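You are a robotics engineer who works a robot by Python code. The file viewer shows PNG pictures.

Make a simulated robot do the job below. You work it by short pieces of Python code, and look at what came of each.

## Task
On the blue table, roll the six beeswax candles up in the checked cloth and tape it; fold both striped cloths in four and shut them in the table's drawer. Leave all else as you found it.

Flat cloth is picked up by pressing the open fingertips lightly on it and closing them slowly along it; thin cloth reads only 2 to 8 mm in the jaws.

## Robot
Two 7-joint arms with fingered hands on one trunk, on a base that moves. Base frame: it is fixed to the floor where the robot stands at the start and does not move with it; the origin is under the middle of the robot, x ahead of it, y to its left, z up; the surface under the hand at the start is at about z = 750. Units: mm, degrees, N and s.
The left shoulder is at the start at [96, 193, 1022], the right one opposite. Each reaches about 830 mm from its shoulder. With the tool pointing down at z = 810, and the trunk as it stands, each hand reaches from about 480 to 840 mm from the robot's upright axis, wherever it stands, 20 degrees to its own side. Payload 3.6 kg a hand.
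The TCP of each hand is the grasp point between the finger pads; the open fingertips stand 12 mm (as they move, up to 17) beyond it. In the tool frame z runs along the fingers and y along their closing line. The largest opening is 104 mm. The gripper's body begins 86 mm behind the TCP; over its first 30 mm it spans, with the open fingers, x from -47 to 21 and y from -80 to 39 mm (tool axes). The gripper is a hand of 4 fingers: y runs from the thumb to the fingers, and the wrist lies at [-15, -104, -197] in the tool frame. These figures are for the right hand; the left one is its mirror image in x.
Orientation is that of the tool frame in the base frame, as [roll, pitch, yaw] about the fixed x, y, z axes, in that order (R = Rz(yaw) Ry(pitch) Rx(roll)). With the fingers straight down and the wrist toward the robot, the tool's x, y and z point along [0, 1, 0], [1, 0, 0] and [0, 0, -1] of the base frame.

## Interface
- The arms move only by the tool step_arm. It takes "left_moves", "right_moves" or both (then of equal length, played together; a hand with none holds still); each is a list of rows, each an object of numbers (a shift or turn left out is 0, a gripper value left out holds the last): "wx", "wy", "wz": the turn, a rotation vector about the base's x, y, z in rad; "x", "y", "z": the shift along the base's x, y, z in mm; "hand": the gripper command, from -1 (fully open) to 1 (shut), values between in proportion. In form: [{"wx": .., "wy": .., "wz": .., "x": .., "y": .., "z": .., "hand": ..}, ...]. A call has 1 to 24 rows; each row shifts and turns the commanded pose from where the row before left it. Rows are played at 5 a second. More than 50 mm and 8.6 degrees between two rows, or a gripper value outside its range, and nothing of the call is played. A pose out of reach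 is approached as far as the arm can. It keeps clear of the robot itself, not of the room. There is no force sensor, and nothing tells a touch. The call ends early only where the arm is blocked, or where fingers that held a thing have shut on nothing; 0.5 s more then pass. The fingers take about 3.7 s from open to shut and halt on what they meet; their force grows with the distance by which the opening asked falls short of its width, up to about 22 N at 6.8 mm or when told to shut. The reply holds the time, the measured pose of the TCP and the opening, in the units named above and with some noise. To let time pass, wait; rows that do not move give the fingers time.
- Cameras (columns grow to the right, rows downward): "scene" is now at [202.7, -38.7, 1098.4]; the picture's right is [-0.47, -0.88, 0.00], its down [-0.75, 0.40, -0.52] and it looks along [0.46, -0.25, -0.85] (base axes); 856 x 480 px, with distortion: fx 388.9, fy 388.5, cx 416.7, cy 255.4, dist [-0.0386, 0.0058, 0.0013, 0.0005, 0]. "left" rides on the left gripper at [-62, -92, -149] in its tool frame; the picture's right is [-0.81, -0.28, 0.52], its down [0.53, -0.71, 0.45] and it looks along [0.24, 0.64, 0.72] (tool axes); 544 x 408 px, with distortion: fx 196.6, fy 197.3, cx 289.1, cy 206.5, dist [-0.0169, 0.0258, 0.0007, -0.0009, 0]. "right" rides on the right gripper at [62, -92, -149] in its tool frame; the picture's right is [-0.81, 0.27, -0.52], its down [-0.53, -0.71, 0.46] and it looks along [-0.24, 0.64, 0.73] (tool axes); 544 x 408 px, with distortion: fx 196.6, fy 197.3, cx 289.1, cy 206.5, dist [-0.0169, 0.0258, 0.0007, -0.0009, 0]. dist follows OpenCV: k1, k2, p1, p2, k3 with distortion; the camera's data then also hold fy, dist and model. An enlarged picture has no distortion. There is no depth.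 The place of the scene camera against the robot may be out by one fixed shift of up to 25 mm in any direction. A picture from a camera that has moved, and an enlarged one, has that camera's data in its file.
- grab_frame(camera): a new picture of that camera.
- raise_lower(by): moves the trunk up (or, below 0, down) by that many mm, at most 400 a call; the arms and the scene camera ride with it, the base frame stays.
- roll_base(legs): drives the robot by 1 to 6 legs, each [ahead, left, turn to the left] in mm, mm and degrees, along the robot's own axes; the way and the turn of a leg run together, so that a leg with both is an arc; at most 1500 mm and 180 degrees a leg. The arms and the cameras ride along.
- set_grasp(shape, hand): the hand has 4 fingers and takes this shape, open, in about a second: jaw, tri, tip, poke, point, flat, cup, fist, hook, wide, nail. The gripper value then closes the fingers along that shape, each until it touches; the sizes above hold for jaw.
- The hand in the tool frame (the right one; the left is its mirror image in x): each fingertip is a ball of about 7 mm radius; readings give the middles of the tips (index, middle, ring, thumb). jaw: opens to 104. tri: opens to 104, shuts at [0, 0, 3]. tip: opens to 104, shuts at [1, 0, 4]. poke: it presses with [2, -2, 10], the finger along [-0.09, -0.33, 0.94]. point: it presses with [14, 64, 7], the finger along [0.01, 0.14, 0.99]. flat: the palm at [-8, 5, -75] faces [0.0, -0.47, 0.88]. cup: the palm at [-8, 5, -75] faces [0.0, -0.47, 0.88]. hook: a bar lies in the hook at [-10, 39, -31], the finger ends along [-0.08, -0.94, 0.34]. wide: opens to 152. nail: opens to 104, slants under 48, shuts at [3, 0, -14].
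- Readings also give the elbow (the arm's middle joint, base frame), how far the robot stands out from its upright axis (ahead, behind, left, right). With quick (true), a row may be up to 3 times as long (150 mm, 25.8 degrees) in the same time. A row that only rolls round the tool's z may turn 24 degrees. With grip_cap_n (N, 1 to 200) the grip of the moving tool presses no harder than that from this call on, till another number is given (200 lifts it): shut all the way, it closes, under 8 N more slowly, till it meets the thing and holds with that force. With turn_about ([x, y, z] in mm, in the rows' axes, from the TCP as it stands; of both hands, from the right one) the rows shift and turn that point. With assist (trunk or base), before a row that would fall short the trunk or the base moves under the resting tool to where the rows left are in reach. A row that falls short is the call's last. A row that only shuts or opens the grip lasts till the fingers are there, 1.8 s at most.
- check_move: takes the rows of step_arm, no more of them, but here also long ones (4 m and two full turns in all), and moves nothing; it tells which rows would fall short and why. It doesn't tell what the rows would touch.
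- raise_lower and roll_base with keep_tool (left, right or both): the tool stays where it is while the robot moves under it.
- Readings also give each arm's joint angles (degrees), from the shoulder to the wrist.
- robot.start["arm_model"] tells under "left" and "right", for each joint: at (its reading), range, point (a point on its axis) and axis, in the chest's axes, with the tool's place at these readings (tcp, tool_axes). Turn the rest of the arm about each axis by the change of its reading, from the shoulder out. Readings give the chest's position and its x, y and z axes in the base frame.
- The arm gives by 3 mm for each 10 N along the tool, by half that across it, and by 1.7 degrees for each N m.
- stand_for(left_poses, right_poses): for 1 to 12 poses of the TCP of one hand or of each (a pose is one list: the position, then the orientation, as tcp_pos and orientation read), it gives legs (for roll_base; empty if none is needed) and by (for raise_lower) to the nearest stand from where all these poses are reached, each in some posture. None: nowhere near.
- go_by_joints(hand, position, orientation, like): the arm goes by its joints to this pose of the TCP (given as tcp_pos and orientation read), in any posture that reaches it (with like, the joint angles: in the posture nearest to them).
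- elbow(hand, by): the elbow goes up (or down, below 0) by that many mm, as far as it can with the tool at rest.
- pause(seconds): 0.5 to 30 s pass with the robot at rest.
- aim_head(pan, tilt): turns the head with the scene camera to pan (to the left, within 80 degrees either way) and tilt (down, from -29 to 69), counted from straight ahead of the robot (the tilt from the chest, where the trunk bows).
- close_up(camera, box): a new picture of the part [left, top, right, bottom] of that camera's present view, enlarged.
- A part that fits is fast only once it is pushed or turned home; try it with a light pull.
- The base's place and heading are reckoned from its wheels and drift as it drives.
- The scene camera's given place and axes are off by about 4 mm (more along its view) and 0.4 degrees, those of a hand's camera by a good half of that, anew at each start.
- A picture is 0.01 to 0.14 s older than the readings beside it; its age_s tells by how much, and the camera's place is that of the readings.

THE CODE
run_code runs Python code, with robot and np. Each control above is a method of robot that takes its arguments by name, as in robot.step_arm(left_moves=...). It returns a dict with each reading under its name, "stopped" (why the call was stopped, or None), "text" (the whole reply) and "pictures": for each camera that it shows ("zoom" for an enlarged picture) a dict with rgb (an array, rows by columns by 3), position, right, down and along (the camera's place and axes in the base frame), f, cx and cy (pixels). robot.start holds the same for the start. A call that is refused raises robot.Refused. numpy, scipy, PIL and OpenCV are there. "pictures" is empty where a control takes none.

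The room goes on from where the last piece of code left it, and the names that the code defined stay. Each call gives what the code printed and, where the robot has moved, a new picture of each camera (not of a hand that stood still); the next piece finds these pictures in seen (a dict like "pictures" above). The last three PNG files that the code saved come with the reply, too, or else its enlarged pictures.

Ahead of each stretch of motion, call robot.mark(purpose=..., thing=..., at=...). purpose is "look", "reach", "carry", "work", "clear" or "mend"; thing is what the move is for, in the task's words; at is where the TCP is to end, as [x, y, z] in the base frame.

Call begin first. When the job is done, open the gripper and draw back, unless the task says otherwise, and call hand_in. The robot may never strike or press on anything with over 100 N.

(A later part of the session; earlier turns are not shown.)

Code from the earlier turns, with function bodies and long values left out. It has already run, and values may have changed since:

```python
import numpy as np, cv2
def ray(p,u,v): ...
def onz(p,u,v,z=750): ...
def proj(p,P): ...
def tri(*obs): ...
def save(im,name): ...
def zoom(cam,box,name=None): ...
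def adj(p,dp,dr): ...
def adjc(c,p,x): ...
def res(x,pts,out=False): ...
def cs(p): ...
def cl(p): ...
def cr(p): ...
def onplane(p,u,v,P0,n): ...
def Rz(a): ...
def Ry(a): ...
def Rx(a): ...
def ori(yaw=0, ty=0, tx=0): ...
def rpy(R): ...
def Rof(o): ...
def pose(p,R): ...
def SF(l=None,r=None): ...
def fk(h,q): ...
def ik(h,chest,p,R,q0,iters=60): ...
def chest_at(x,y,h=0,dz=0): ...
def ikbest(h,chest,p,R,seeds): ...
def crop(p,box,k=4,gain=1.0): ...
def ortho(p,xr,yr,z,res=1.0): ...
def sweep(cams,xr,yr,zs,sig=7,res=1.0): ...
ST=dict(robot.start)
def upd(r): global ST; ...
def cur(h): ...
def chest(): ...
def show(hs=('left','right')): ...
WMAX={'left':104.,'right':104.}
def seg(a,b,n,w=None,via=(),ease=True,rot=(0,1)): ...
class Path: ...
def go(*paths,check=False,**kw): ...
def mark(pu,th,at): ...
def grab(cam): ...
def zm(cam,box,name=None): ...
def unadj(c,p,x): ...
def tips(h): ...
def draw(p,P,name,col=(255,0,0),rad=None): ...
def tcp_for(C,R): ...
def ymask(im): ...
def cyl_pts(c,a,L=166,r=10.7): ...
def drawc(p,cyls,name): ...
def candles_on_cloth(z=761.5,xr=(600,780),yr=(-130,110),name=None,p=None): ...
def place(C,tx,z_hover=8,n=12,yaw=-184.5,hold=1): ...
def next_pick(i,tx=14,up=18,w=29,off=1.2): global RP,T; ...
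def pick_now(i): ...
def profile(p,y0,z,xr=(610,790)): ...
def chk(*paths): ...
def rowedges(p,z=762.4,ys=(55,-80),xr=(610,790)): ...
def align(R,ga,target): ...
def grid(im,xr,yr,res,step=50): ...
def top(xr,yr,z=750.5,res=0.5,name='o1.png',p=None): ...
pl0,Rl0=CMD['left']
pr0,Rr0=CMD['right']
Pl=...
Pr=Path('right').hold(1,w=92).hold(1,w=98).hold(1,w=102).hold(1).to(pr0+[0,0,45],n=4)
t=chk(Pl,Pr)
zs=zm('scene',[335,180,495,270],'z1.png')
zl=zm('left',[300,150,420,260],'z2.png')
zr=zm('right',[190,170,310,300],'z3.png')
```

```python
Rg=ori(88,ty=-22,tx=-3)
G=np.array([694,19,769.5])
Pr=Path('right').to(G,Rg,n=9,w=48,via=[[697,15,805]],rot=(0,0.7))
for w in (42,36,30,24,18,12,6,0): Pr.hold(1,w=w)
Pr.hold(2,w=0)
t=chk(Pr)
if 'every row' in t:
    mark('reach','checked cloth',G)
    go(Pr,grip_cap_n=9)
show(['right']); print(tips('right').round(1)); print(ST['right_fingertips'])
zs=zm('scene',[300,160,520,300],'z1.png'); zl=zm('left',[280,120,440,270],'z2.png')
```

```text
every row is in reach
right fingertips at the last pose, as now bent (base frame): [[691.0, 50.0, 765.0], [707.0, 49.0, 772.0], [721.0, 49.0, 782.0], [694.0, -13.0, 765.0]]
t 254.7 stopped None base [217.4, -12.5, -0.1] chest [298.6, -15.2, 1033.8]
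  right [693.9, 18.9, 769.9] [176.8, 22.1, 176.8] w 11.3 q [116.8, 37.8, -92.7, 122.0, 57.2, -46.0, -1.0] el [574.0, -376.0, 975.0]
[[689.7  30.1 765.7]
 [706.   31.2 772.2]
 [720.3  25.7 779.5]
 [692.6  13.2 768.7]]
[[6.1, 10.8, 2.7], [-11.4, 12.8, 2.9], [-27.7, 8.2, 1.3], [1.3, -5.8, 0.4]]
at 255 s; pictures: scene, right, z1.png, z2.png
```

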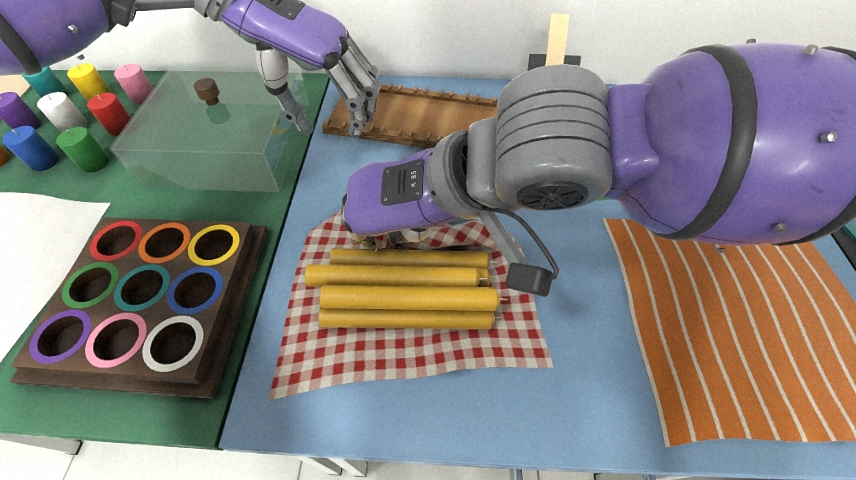

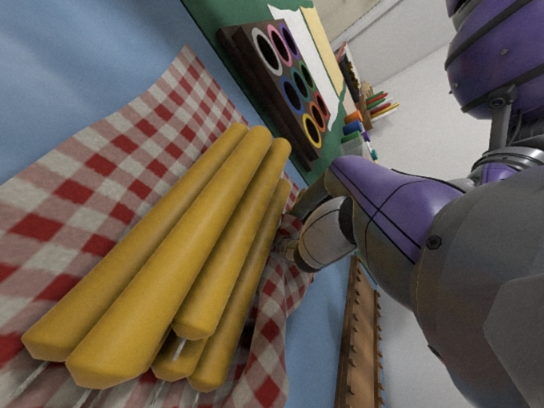

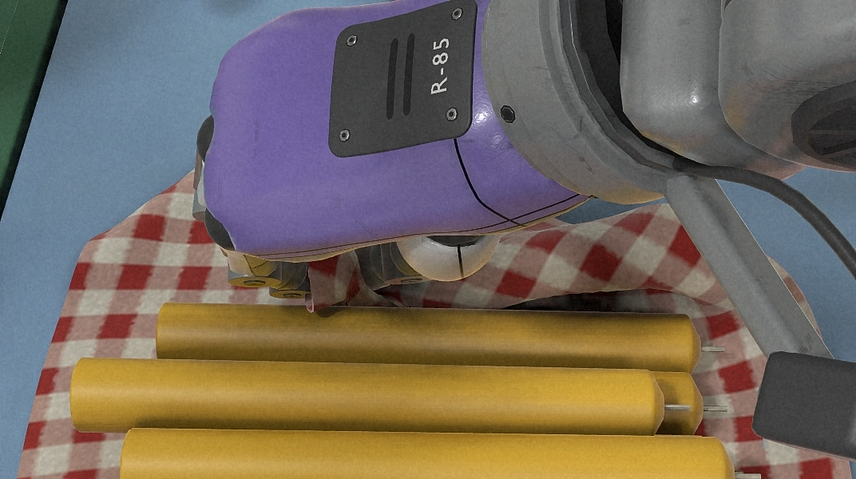

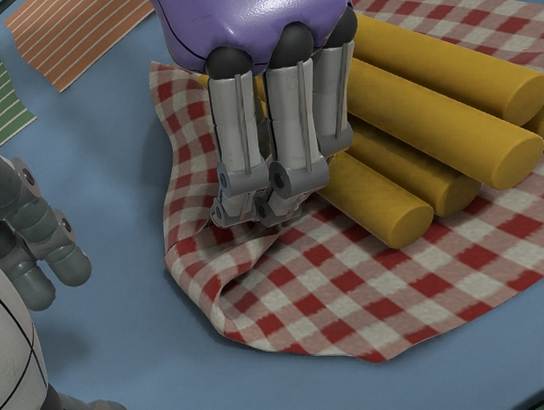

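```python
Pr=Path('right').to([728,-8,868],ori(88,ty=-8,tx=-12),n=10,via=[[708,12,815]])
Pl=Path('left').to([805,100,830],ori(-108,tx=-12),n=10)
t=chk(Pl,Pr)
if 'every row' in t:
    mark('mend','checked cloth',[728,-8,868])
    go(Pl,Pr)
show(['left','right']); print(ST['right_fingertips'])
zs=zm('scene',[290,120,540,310],'z1.png'); zl=zm('left',[250,90,450,270],'z2.png'); zr=zm('right',[150,170,370,390],'z3.png')
```

```text
every row is in reach
left fingertips at the last pose, as now bent (base frame): [[790.0, 73.0, 832.0], [807.0, 69.0, 831.0], [822.0, 63.0, 836.0], [814.0, 128.0, 820.0]]
right fingertips at the last pose, as now bent (base frame): [[723.0, 2.0, 866.0], [740.0, 2.0, 869.0], [756.0, -1.0, 874.0], [727.0, -13.0, 866.0]]
t 257.3 stopped None base [217.4, -12.5, -0.1] chest [298.6, -15.3, 1033.9]
  left [805.1, 99.7, 829.3] [168.2, 0.0, -17.9] w 45.2 q [119.2, 33.4, -78.5, 58.9, 129.2, -86.8, -83.3] el [590.0, 325.0, 991.0]
  right [727.8, -8.8, 868.0] [167.9, 8.0, 176.3] w 5.5 q [123.4, 42.8, -82.4, 108.2, 103.9, -48.1, -29.8] el [563.0, -399.0, 1011.0]
[[6.5, 9.7, 3.1], [-11.1, 10.0, 2.1], [-27.7, 5.0, 0.2], [1.3, -4.7, 0.7]]
at 258 s; pictures: scene, right, left, z1.png, z2.png, z3.png
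```

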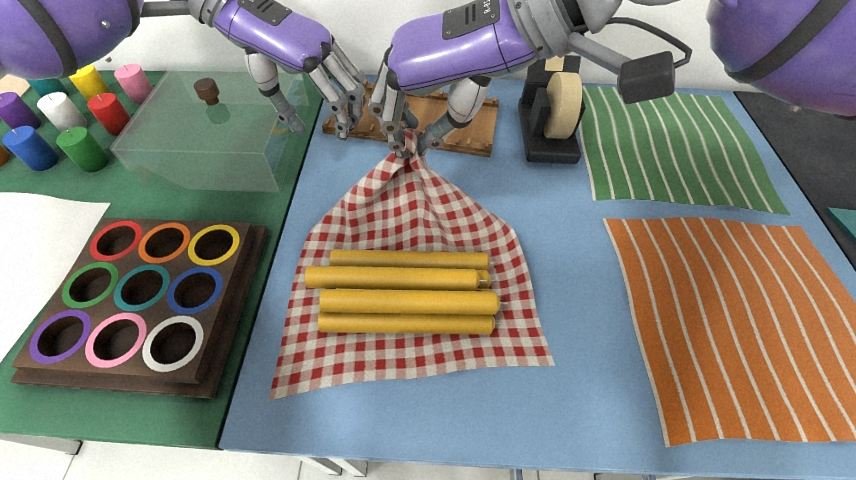

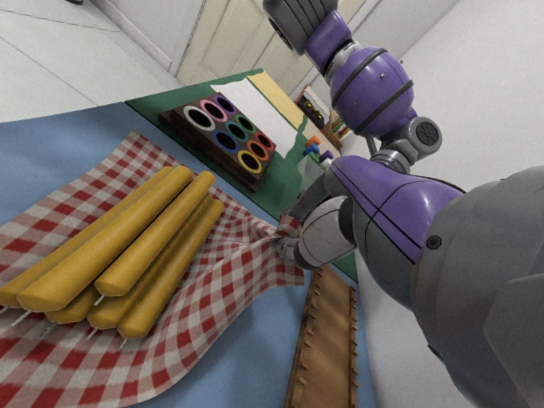

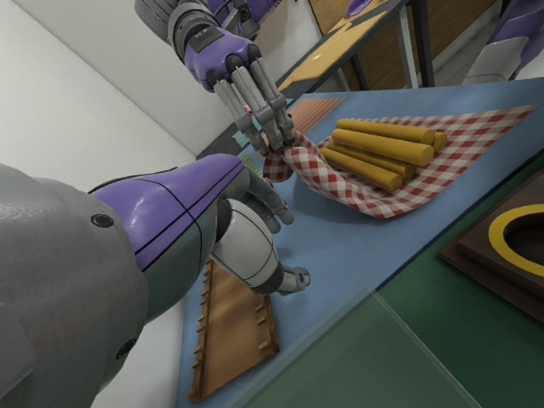

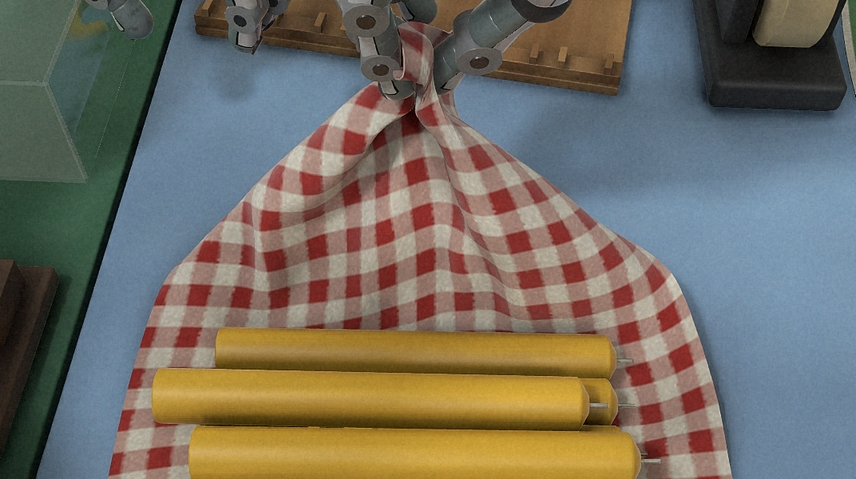

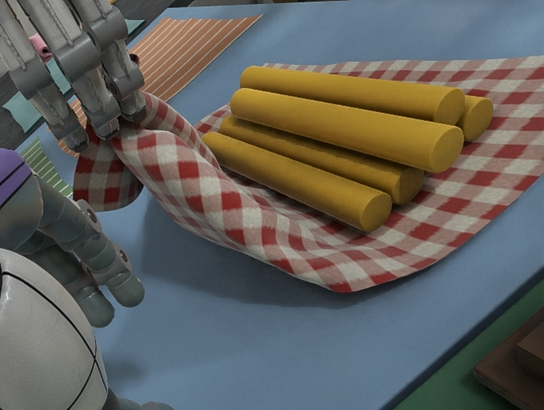

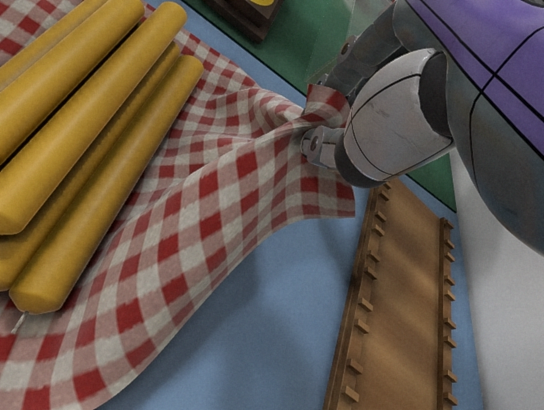

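```python
zl2=zm('left',[255,125,395,230],'z1.png'); zr2=zm('right',[240,215,330,305],'z2.png'); zr3=zm('right',[0,230,190,380],'z3.png')
print(tri((zr,353,216),(zl,78,200)))
print(tri((zr,353,216),(zl,130,205)))
print(zl['position'],zr['position'])
```

```text
(array([778.1, -18.7, 839.8]), [0.1, 0.1])
(array([769.8,  -9.9, 828.1]), [15.6, 15.6])
[783.3 232.  954.6] [ 639.9 -126.7  985.7]
at 258 s; pictures: z1.png, z2.png, z3.png
```

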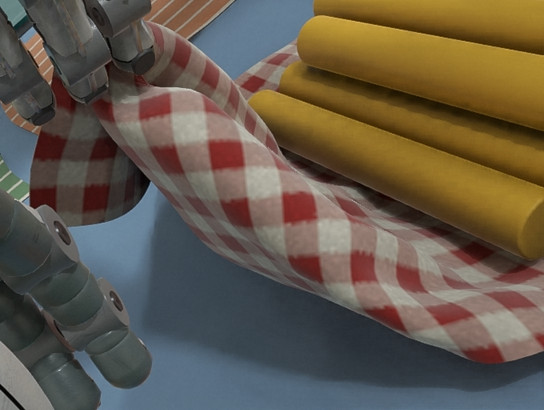

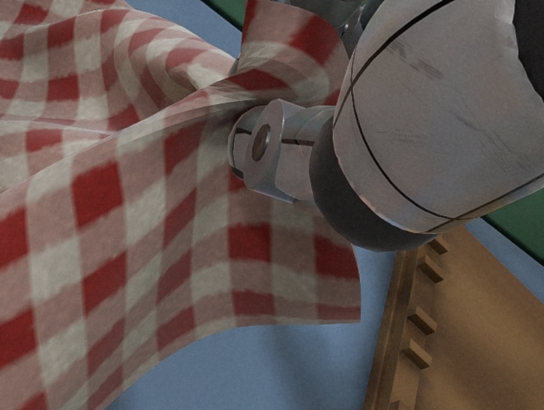

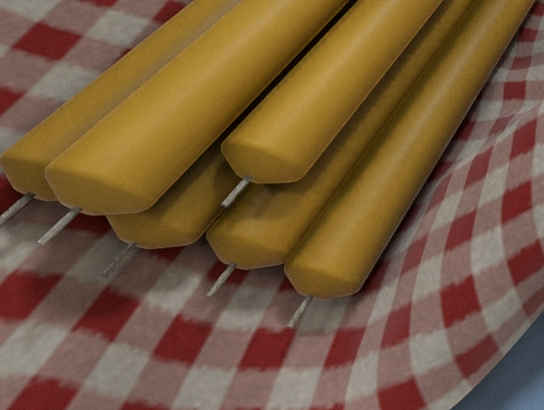

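```python
for k,(u,v,z) in {'b1':(30,197,762.5),'b2':(135,245,762.5),'b3':(233,265,762.5),'b4':(310,297,762.5),'t1':(78,210,781),'t2':(248,180,781)}.items(): print(k,onz(zr3,u,v,z).round(1))
for u,v in [(150,185),(215,250),(340,305),(490,362)]:
    print((u,v),[onz(zl2,u,v,z).round(0) for z in (752,780,810)])
print('left diag pts',tri((zs,168,273),(zl2,490,362)),tri((zs,372,88),(zl2,185,92)))
print('b4 left',tri((zs,219,348),(zl,377,213)),'b1',onz(zl,483,117,762.5),'b3',onz(zl,412,187,762.5))
```

```text
b1 [596.1 -86.2 762.5]
b2 [620.9 -88.9 762.5]
b3 [642.7 -86.8 762.5]
b4 [664.6 -88.4 762.5]
t1 [608.5 -89.1 781. ]
t2 [632.4 -72.  781. ]
(150, 185) [array([ 724., -131.,  752.]), array([732., -81., 780.]), array([741., -27., 810.])]
(215, 250) [array([733., -46., 752.]), array([740.,  -8., 780.]), array([747.,  34., 810.])]
(340, 305) [array([723.,  33., 752.]), array([731.,  60., 780.]), array([740.,  90., 810.])]
(490, 362) [array([713.,  94., 752.]), array([723., 113., 780.]), array([733., 133., 810.])]
left diag pts (array([714. , 106.5, 763.8]), [5.3, 5.3]) (array([724.6,  15.8, 853.4]), [5.0, 5.0])
b4 left (array([669.9,  81.5, 762.5]), [0.5, 0.5]) b1 [596.5  83.9 762.5] b3 [649.   84.5 762.5]
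at 258 s; pictures: none, as the robot has not moved
```

```python
Pr=Path('right').to([765,-16,830],ori(88,ty=-8,tx=-20),n=7,via=[[748,-12,850]])
Pl=Path('left').to([812,95,795],ori(-112,tx=-14),n=7)
t=chk(Pl,Pr)
if 'every row' in t:
    go(Pl,Pr)
show(['left','right'])
zs=zm('scene',[290,120,540,340],'z1.png'); zl=zm('left',[250,110,450,260],'z2.png'); zr=zm('right',[150,170,370,390],'z3.png')
```

```text
every row is in reach
left fingertips at the last pose, as now bent (base frame): [[795.0, 70.0, 799.0], [812.0, 64.0, 798.0], [826.0, 57.0, 803.0], [823.0, 123.0, 785.0]]
right fingertips at the last pose, as now bent (base frame): [[760.0, -4.0, 829.0], [777.0, -6.0, 832.0], [793.0, -13.0, 835.0], [764.0, -19.0, 828.0]]
t 259.5 stopped None base [217.4, -12.5, 0.0] chest [298.5, -15.3, 1034.4]
  left [812.2, 95.2, 795.3] [165.9, 0.2, -22.0] w 45.2 q [115.9, 27.2, -77.7, 47.0, 129.0, -91.7, -92.8] el [601.0, 294.0, 974.0]
  right [764.6, -15.4, 829.8] [159.6, 7.2, 175.5] w 5.5 q [112.6, 42.6, -78.4, 98.5, 113.1, -43.7, -48.8] el [557.0, -398.0, 967.0]
at 260 s; pictures: scene, right, left, z1.png, z2.png, z3.png
```

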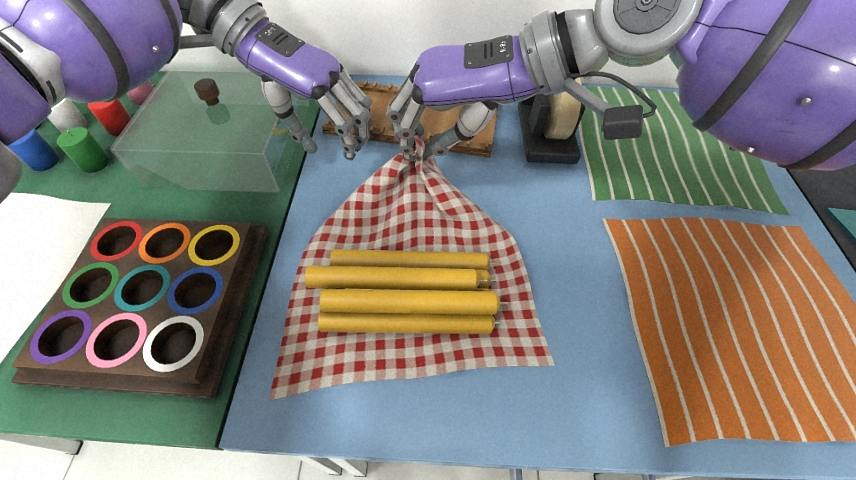

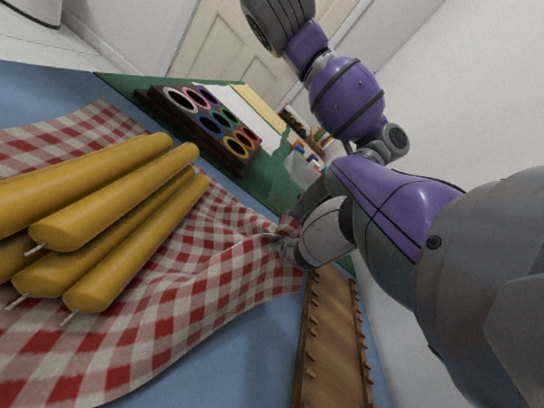

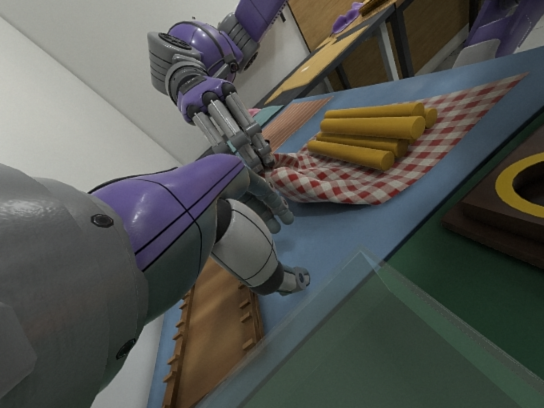

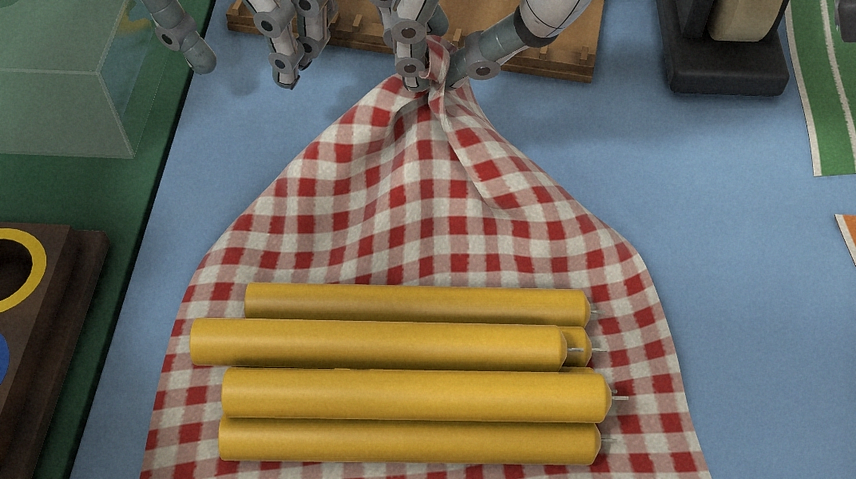

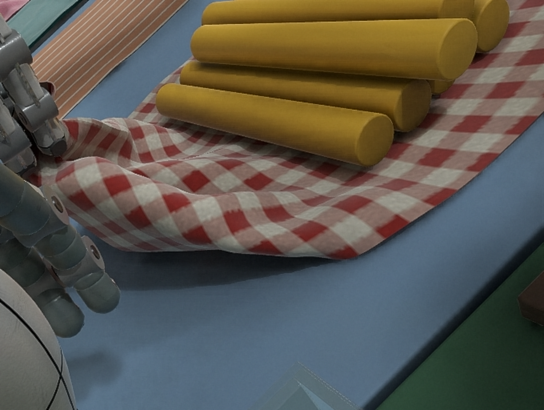

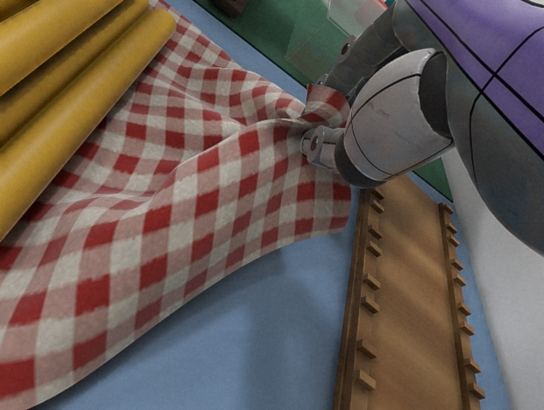

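```python
zl3=zm('left',[262,150,392,225],'z1.png')
zs3=zm('scene',[295,140,445,260],'z2.png')
for u,v in [(90,238),(125,251),(220,250),(350,258)]:
    print((u,v),[onz(zl,u,v,z).round(0) for z in (752,770,790)])
print(zl['position'])
```

```text
(90, 238) [array([773., -48., 752.]), array([776., -17., 770.]), array([780.,  17., 790.])]
(125, 251) [array([767., -10., 752.]), array([771.,  16., 770.]), array([775.,  46., 790.])]
(220, 250) [array([741.,  46., 752.]), array([748.,  67., 770.]), array([755.,  90., 790.])]
(350, 258) [array([719., 103., 752.]), array([729., 118., 770.]), array([739., 134., 790.])]
[802.2 233.9 916. ]
at 260 s; pictures: z1.png, z2.png
```

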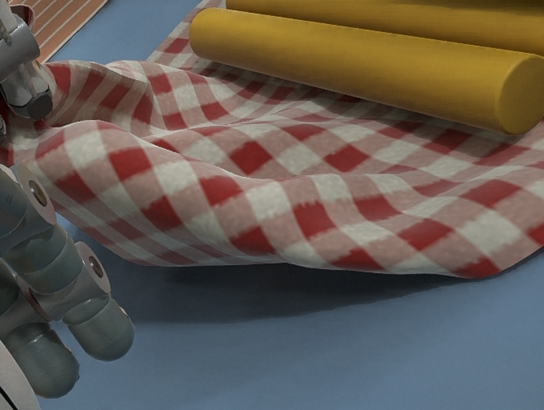

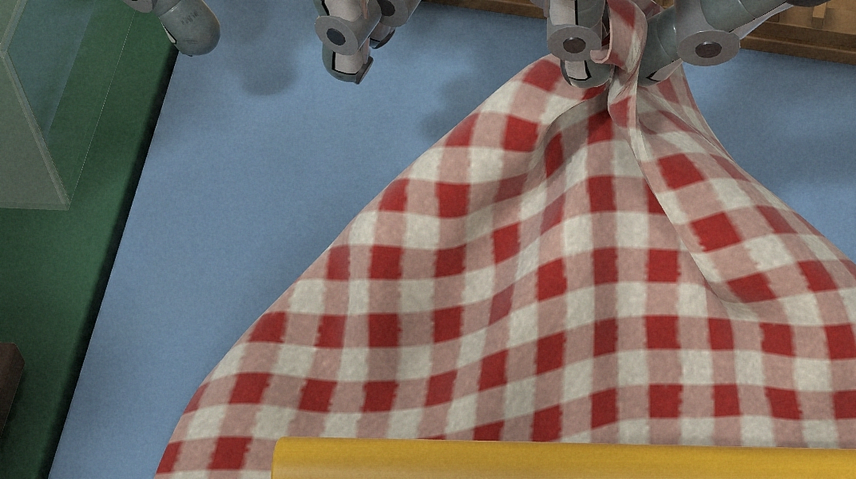

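```python
for yw,ty in [(-100,-30),(-100,-20),(-80,-30),(-120,-30)]:
    Pr=Path('right').to([712,-38,864],ori(88,ty=-15,tx=-25),n=8,via=[[742,-28,850]])
    Pl=Path('left').to([790,20,790],ori(yw,ty=ty,tx=-5),n=8,w=36).to([735,0,768],n=4)
    print(yw,ty); chk(Pl,Pr)
```

```text
-100 -30
left hand would fall short: row 7, 8 (row 7: the arm is stretched; short by 5.0 mm and 2.0 degrees; another posture of the arm reaches the last pose; with assist the robot looks for a place from which the rows are in reach)
left fingertips at the last pose, as now bent (base frame): [[723.0, -28.0, 770.0], [737.0, -30.0, 762.0], [753.0, -35.0, 757.0], [739.0, 31.0, 763.0]]
right fingertips at the last pose, as now bent (base frame): [[707.0, -26.0, 863.0], [724.0, -29.0, 868.0], [740.0, -37.0, 873.0], [712.0, -41.0, 861.0]]
-100 -20
every row is in reach
left fingertips at the last pose, as now bent (base frame): [[723.0, -28.0, 769.0], [739.0, -30.0, 763.0], [755.0, -35.0, 761.0], [739.0, 31.0, 763.0]]
right fingertips at the last pose, as now bent (base frame): [[707.0, -26.0, 863.0], [724.0, -29.0, 868.0], [740.0, -37.0, 873.0], [712.0, -41.0, 861.0]]
-80 -30
every row is in reach
left fingertips at the last pose, as now bent (base frame): [[733.0, -31.0, 770.0], [748.0, -28.0, 762.0], [764.0, -27.0, 757.0], [728.0, 30.0, 763.0]]
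right fingertips at the last pose, as now bent (base frame): [[707.0, -26.0, 863.0], [724.0, -29.0, 868.0], [740.0, -37.0, 873.0], [712.0, -41.0, 861.0]]
-120 -30
left hand would fall short: row 5, 6, 7, 8 (row 5: the arm is stretched; short by 11.0 mm and 4.0 degrees; another posture of the arm reaches the last pose; with assist the robot looks for a place from which the rows are in reach)
left fingertips at the last pose, as now bent (base frame): [[714.0, -22.0, 770.0], [727.0, -29.0, 762.0], [739.0, -39.0, 757.0], [749.0, 27.0, 763.0]]
right fingertips at the last pose, as now bent (base frame): [[707.0, -26.0, 863.0], [724.0, -29.0, 868.0], [740.0, -37.0, 873.0], [712.0, -41.0, 861.0]]
at 260 s; pictures: scene
```

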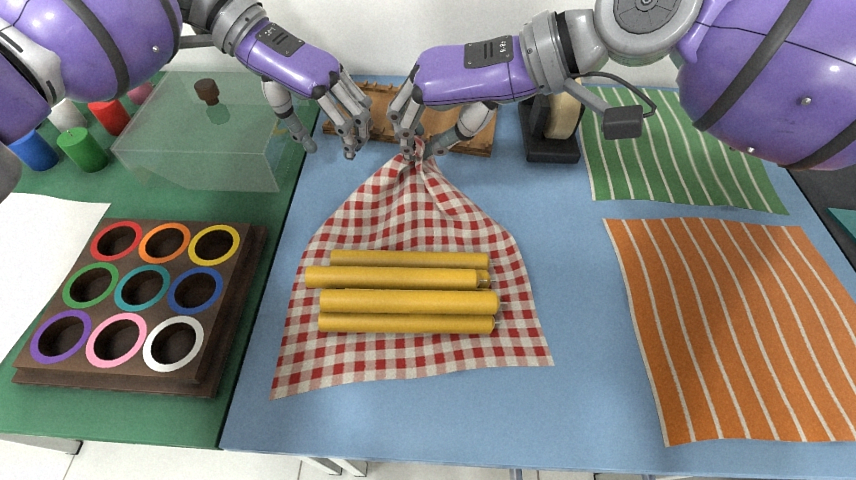

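```python
Pr=Path('right').to([710,-38,862],ori(88,ty=-15,tx=-25),n=9,via=[[742,-28,847]])
Pl=Path('left').to([783,38,792],ori(-95,ty=-26,tx=-5),n=9)
t=chk(Pl,Pr)
if 'every row' in t:
    mark('reach','checked cloth',[735,0,768])
    go(Pl,Pr)
    upd(robot.set_grasp(shape='tip',hand='left')); WMAX['left']=104.
show(['left','right']); print(ST['left_fingertips'])
zs=zm('scene',[290,120,540,340],'z1.png'); zl=zm('left',[250,130,450,330],'z2.png'); zr=zm('right',[150,170,370,390],'z3.png')
```

```text
every row is in reach
left fingertips at the last pose, as now bent (base frame): [[773.0, 9.0, 794.0], [789.0, 8.0, 786.0], [804.0, 4.0, 783.0], [784.0, 69.0, 787.0]]
right fingertips at the last pose, as now bent (base frame): [[705.0, -26.0, 861.0], [722.0, -29.0, 866.0], [738.0, -37.0, 871.0], [710.0, -41.0, 859.0]]
t 262.8 stopped None base [217.4, -12.5, -0.1] chest [298.7, -15.2, 1033.5]
  left [782.5, 38.0, 791.6] [174.4, 26.0, -7.4] w 90.1 q [118.4, 16.7, -85.2, 40.9, 130.9, -93.5, -63.5] el [619.0, 239.0, 979.0]
  right [710.1, -38.0, 862.4] [154.4, 13.8, 171.8] w 5.5 q [113.1, 56.6, -78.7, 119.3, 105.3, -32.5, -40.1] el [506.0, -453.0, 981.0]
[[0.4, 58.1, 2.7], [9.8, -2.8, -45.0], [24.7, -7.7, -52.6], [0.1, -59.7, 2.2]]
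at 264 s; pictures: scene, right, left, z1.png, z2.png, z3.png
```

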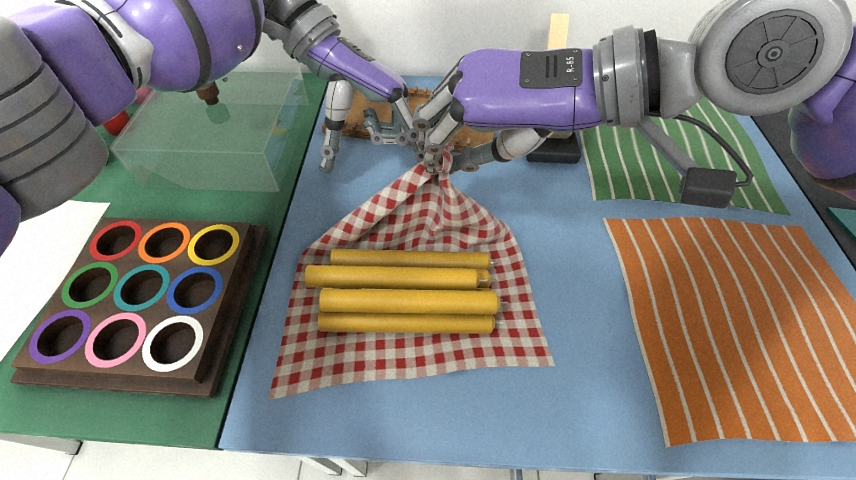

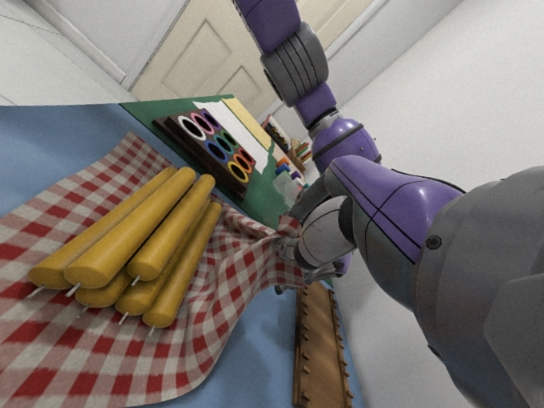

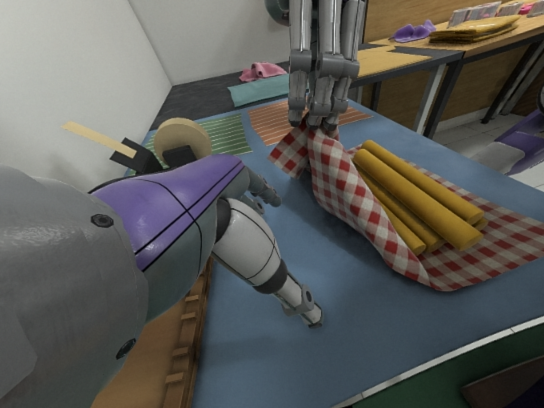

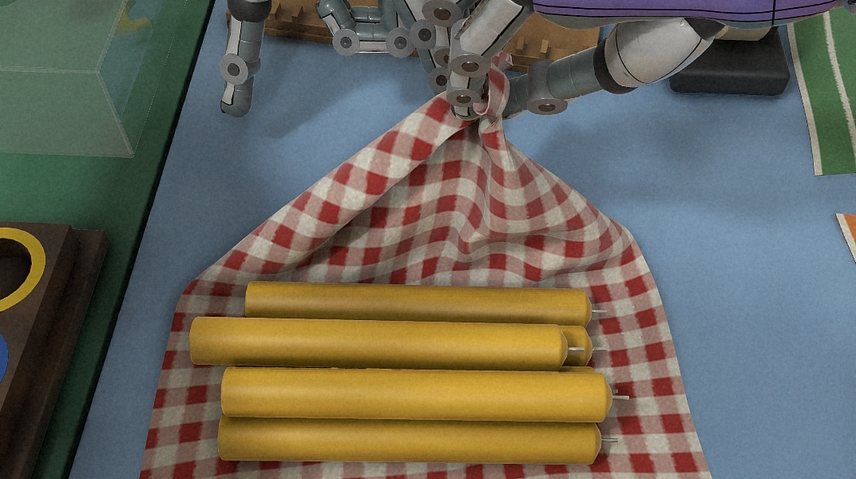

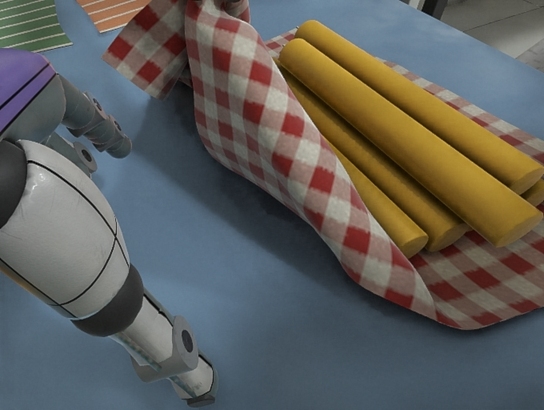

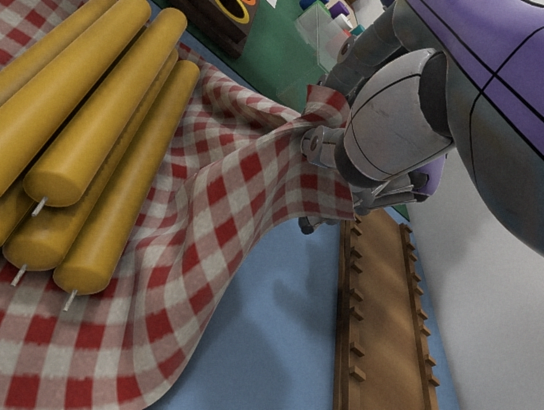

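```python
zl4=zm('left',[275,115,415,255],'z1.png')
print(zl4['position'])
for u,v in [(195,60),(198,135),(228,172),(310,225),(350,280)]:
    print((u,v),[onz(zl,u,v,z).round(0) for z in (752,770,790,820)])
```

```text
[801.3 141.6 942. ]
(195, 60) [array([ 678., -139.,  752.]), array([ 690., -112.,  770.]), array([703., -83., 790.]), array([722., -38., 820.])]
(198, 135) [array([718., -51., 752.]), array([726., -33., 770.]), array([735., -12., 790.]), array([748.,  18., 820.])]
(228, 172) [array([716., -11., 752.]), array([724.,   4., 770.]), array([733.,  20., 790.]), array([747.,  44., 820.])]
(310, 225) [array([696.,  44., 752.]), array([706.,  53., 770.]), array([717.,  63., 790.]), array([734.,  79., 820.])]
(350, 280) [array([699.,  78., 752.]), array([709.,  84., 770.]), array([720.,  91., 790.]), array([736., 101., 820.])]
at 266 s; pictures: z1.png
```

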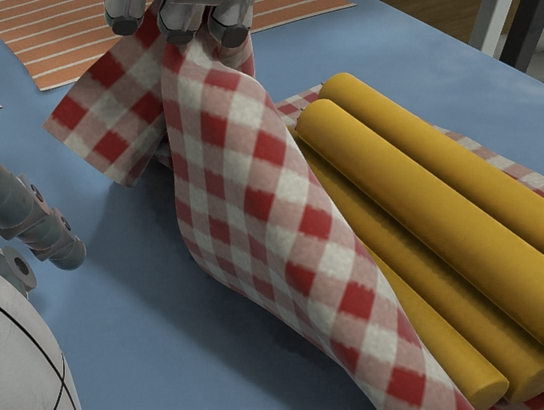

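```python
Rg=ori(-112,ty=-26,tx=-3)
Pl=Path('left').to([758,-2,778],Rg,n=9,w=46).hold(2)
t=chk(Path('left').to([758,-2,778],Rg,n=9,w=46).to([718,-8,770],n=3))
if 'every row' in t:
    go(Pl)
show(['left']); print(tips('left').round(1))
zl5=zm('left',[265,130,425,300],'z1.png'); zr=zm('right',[200,220,340,360],'z2.png')
```

```text
every row is in reach
left fingertips at the last pose, as now bent (base frame): [[696.0, -61.0, 771.0], [747.0, -13.0, 808.0], [765.0, -17.0, 808.0], [740.0, 48.0, 765.0]]
t 270.9 stopped None base [217.4, -12.4, 0.0] chest [298.7, -15.0, 1033.5]
  left [758.6, -1.6, 778.4] [176.7, 25.9, -23.6] w 46.0 q [118.3, 3.7, -86.7, 30.2, 126.3, -103.0, -74.5] el [625.0, 168.0, 977.0]
[[745.  -28.8 776.7]
 [788.2  -7.5 816.5]
 [805.4 -11.  817.4]
 [769.4  27.9 773.9]]
at 271 s; pictures: scene, left, z1.png, z2.png
```

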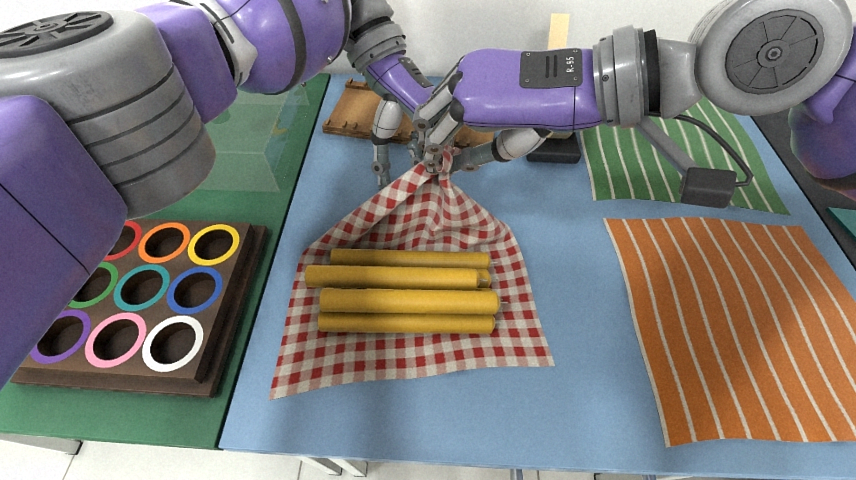

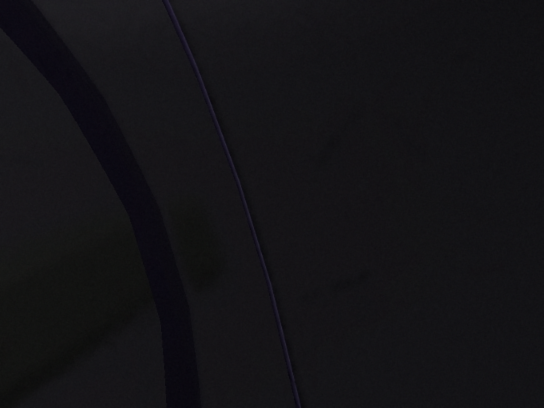

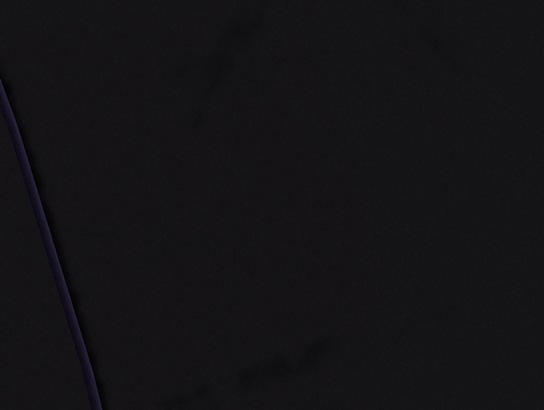

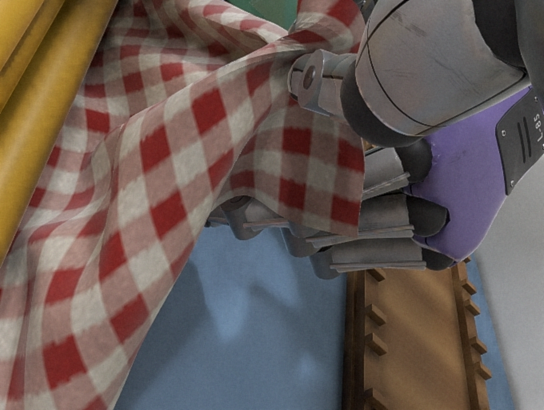

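```python
Rg=ori(-106,ty=-33,tx=-2)
Pl=Path('left').to([746,-12,773],Rg,n=4,w=60).to([721,-10,770],n=4)
for i,w in enumerate((54,48,42,36,30,24,18,12,6,0)): Pl.to([721,-10+0.5*(i+1),770],n=1,w=w)
Pl.hold(2,w=0)
t=chk(Pl)
if 'every row' in t:
    go(Pl,grip_cap_n=9)
show(['left','right']); print(ST['left_fingertips']); print(tips('left').round(1))
zs=zm('scene',[290,120,540,340],'z1.png'); zr=zm('right',[170,200,340,360],'z2.png')
```

```text
every row is in reach
left fingertips at the last pose, as now bent (base frame): [[711.0, -34.0, 767.0], [754.0, -10.0, 804.0], [773.0, -12.0, 803.0], [728.0, 25.0, 766.0]]
t 277.5 stopped None base [217.4, -12.5, -0.1] chest [298.5, -15.2, 1034.2]
  left [720.4, -5.4, 769.8] [177.7, 33.0, -17.1] w 10.9 q [115.7, 12.3, -87.7, 48.7, 129.8, -95.8, -58.8] el [620.0, 215.0, 964.0]
  right [710.2, -38.0, 862.4] [154.4, 13.8, 171.8] w 5.5 q [113.0, 56.6, -78.8, 119.3, 105.3, -32.5, -40.2] el [506.0, -453.0, 981.0]
[[-1.8, 5.8, 2.2], [7.6, -1.5, -58.7], [24.8, -4.5, -64.8], [-0.3, -6.8, 1.6]]
[[716.2 -10.3 769.1]
 [758.1 -13.  814.8]
 [776.  -15.1 810.4]
 [721.2   1.4 768.4]]
at 278 s; pictures: scene, left, z1.png, z2.png
```

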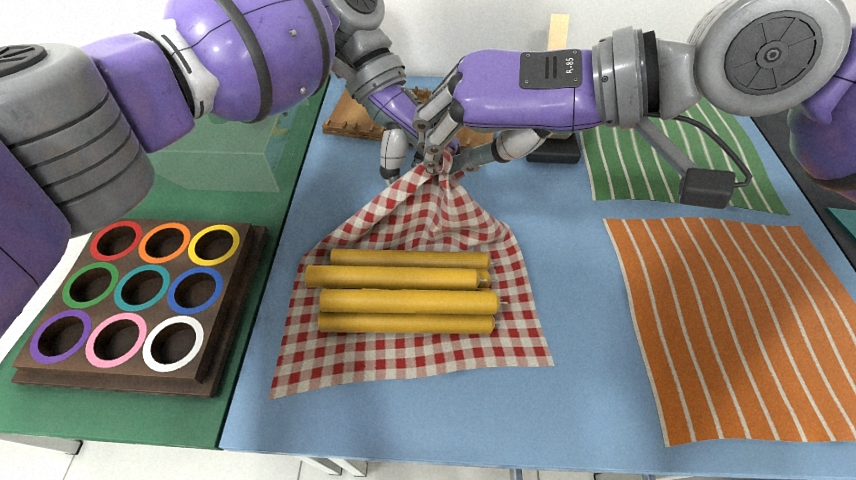

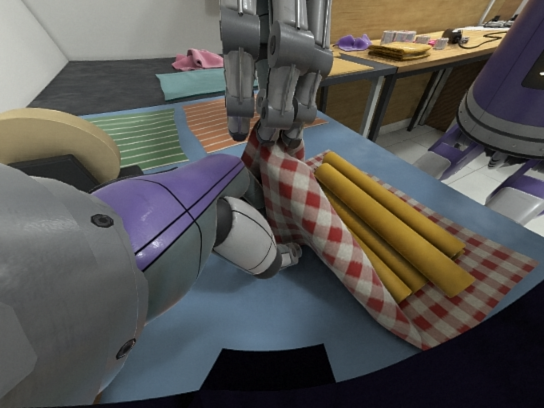

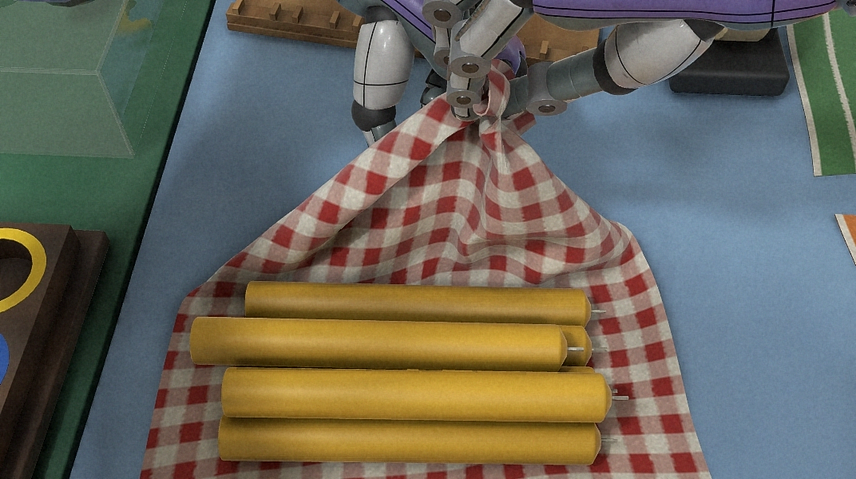

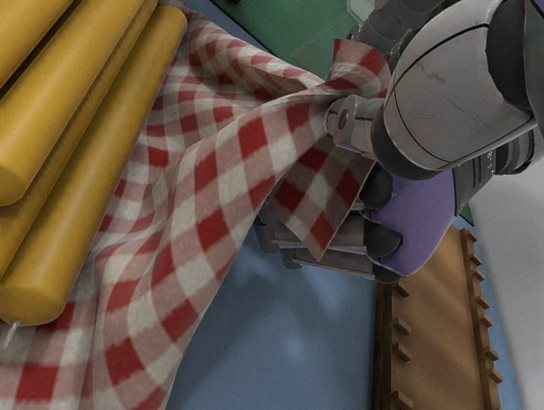

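```python
z0=zm('left',[235,170,345,290],'z3.png')
Pl=Path('left').to([768,36,812],ori(-96,ty=-18,tx=-10),n=9,via=[[750,12,785]])
Pr=Path('right').to([728,-38,848],n=9)
t=chk(Pl,Pr)
if 'every row' in t:
    mark('mend','checked cloth',[768,36,812])
    go(Pl,Pr)
show(['left','right']); print(ST['left_fingertips'])
zs=zm('scene',[290,120,540,340],'z1.png'); zl=zm('left',[230,130,430,330],'z2.png')
```

```text
every row is in reach
left fingertips at the last pose, as now bent (base frame): [[766.0, 30.0, 812.0], [795.0, 44.0, 863.0], [814.0, 46.0, 864.0], [768.0, 43.0, 810.0]]
right fingertips at the last pose, as now bent (base frame): [[723.0, -26.0, 847.0], [740.0, -29.0, 852.0], [756.0, -37.0, 857.0], [728.0, -41.0, 845.0]]
t 279.8 stopped None base [217.4, -12.5, -0.1] chest [298.4, -15.3, 1034.6]
  left [768.2, 36.0, 811.9] [169.5, 17.6, -9.3] w 10.9 q [117.6, 27.9, -81.9, 61.9, 130.8, -83.0, -61.4] el [601.0, 297.0, 981.0]
  right [728.7, -38.0, 848.2] [154.4, 13.9, 171.8] w 5.5 q [110.5, 54.3, -77.9, 114.5, 107.4, -33.1, -45.3] el [513.0, -445.0, 971.0]
[[-1.8, 5.8, 2.2], [8.1, -1.9, -58.9], [24.6, -3.9, -65.8], [-1.3, -8.3, 1.5]]
at 280 s; pictures: scene, right, left, z3.png, z1.png, z2.png
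```

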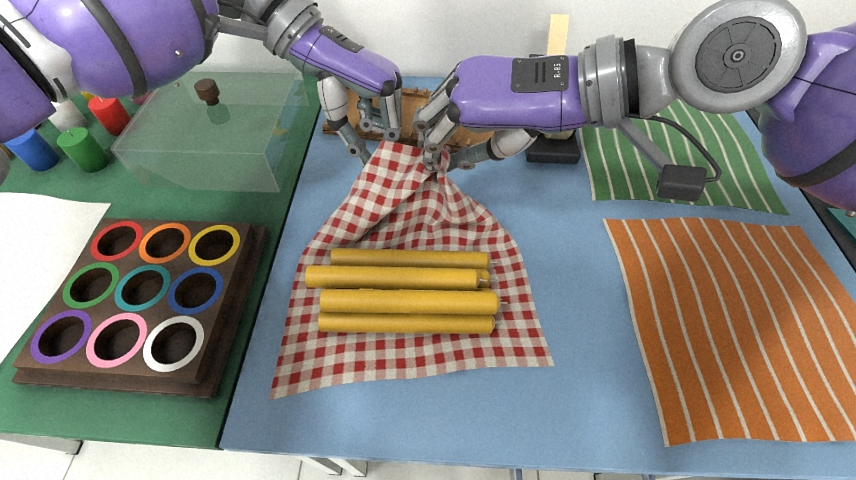

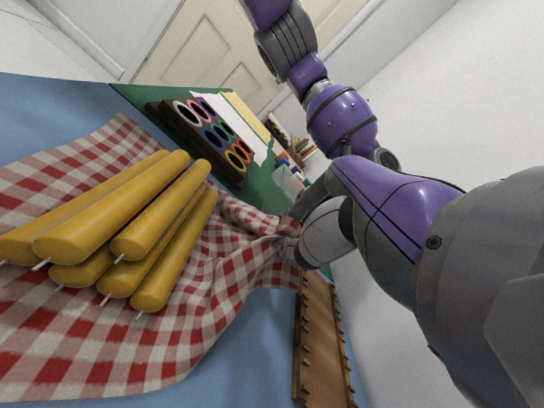

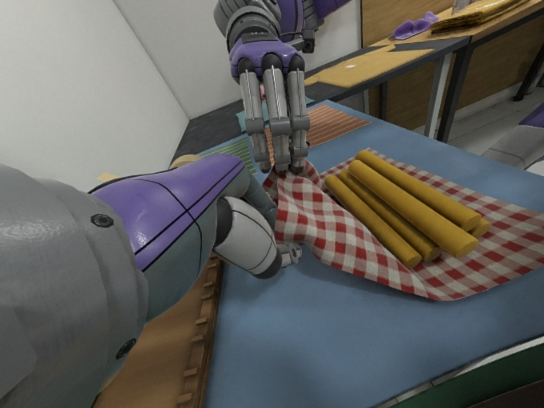

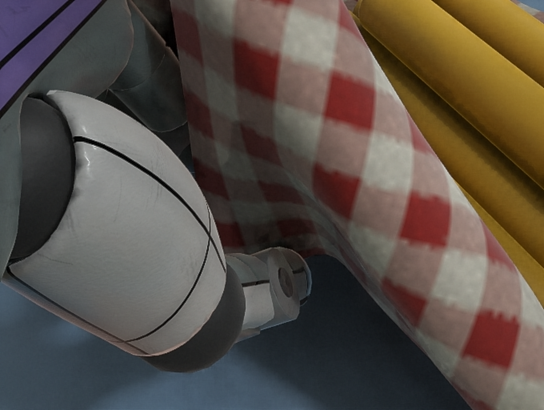

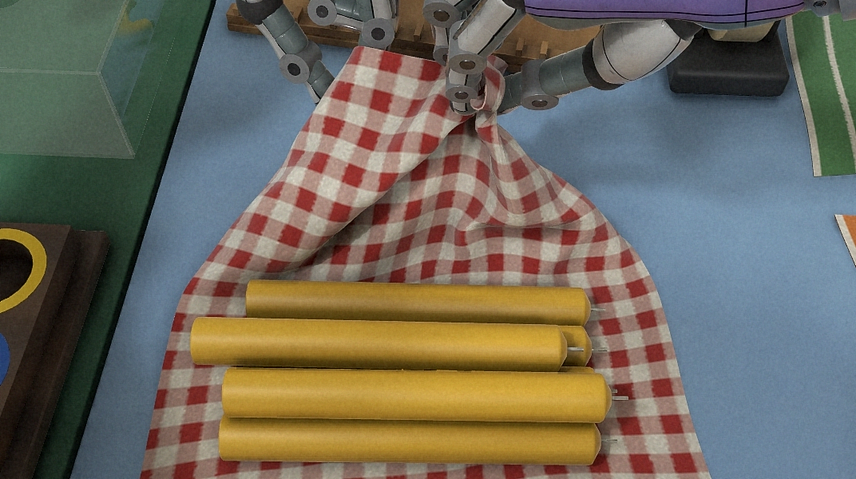

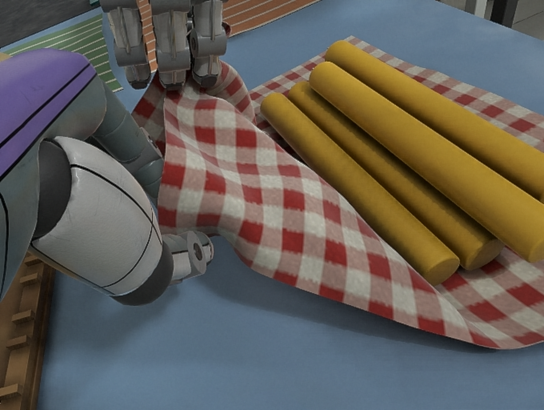

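```python
Pr=Path('right').to([760,-82,803],ori(62,ty=-8,tx=-10),n=8,via=[[748,-62,830]]).to([768,-60,769],ori(58,ty=-8,tx=-6),n=5,via=[[765,-76,783]])
Pl=Path('left').to([762,8,815],ori(-96,ty=-12,tx=-22),n=8).to([768,26,803],n=5)
t=chk(Pl,Pr)
if 'every row' in t:
    go(Pl,Pr)
show(['left','right']); print(ST['left_fingertips'])
zs=zm('scene',[290,120,560,340],'z1.png'); zr=zm('right',[130,160,380,400],'z2.png')
```

```text
every row is in reach
left fingertips at the last pose, as now bent (base frame): [[766.0, 20.0, 804.0], [791.0, 46.0, 854.0], [809.0, 47.0, 856.0], [768.0, 33.0, 800.0]]
right fingertips at the last pose, as now bent (base frame): [[768.0, -48.0, 765.0], [783.0, -58.0, 768.0], [794.0, -71.0, 773.0], [765.0, -63.0, 767.0]]
t 282.9 stopped None base [217.3, -12.5, -0.1] chest [298.4, -15.2, 1034.6]
  left [768.0, 25.4, 802.8] [157.6, 11.4, -10.8] w 7.0 q [110.0, 32.0, -75.0, 66.5, 133.8, -76.5, -69.3] el [585.0, 318.0, 949.0]
  right [767.9, -59.9, 768.9] [173.9, 8.1, 146.7] w 4.7 q [115.9, 45.5, -89.4, 111.7, 62.6, -45.4, 14.4] el [550.0, -410.0, 978.0]
[[-2.8, 6.9, 3.1], [8.1, -1.9, -58.9], [24.6, -3.9, -65.8], [-0.6, -5.1, 0.9]]
at 283 s; pictures: scene, right, left, z1.png, z2.png
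```

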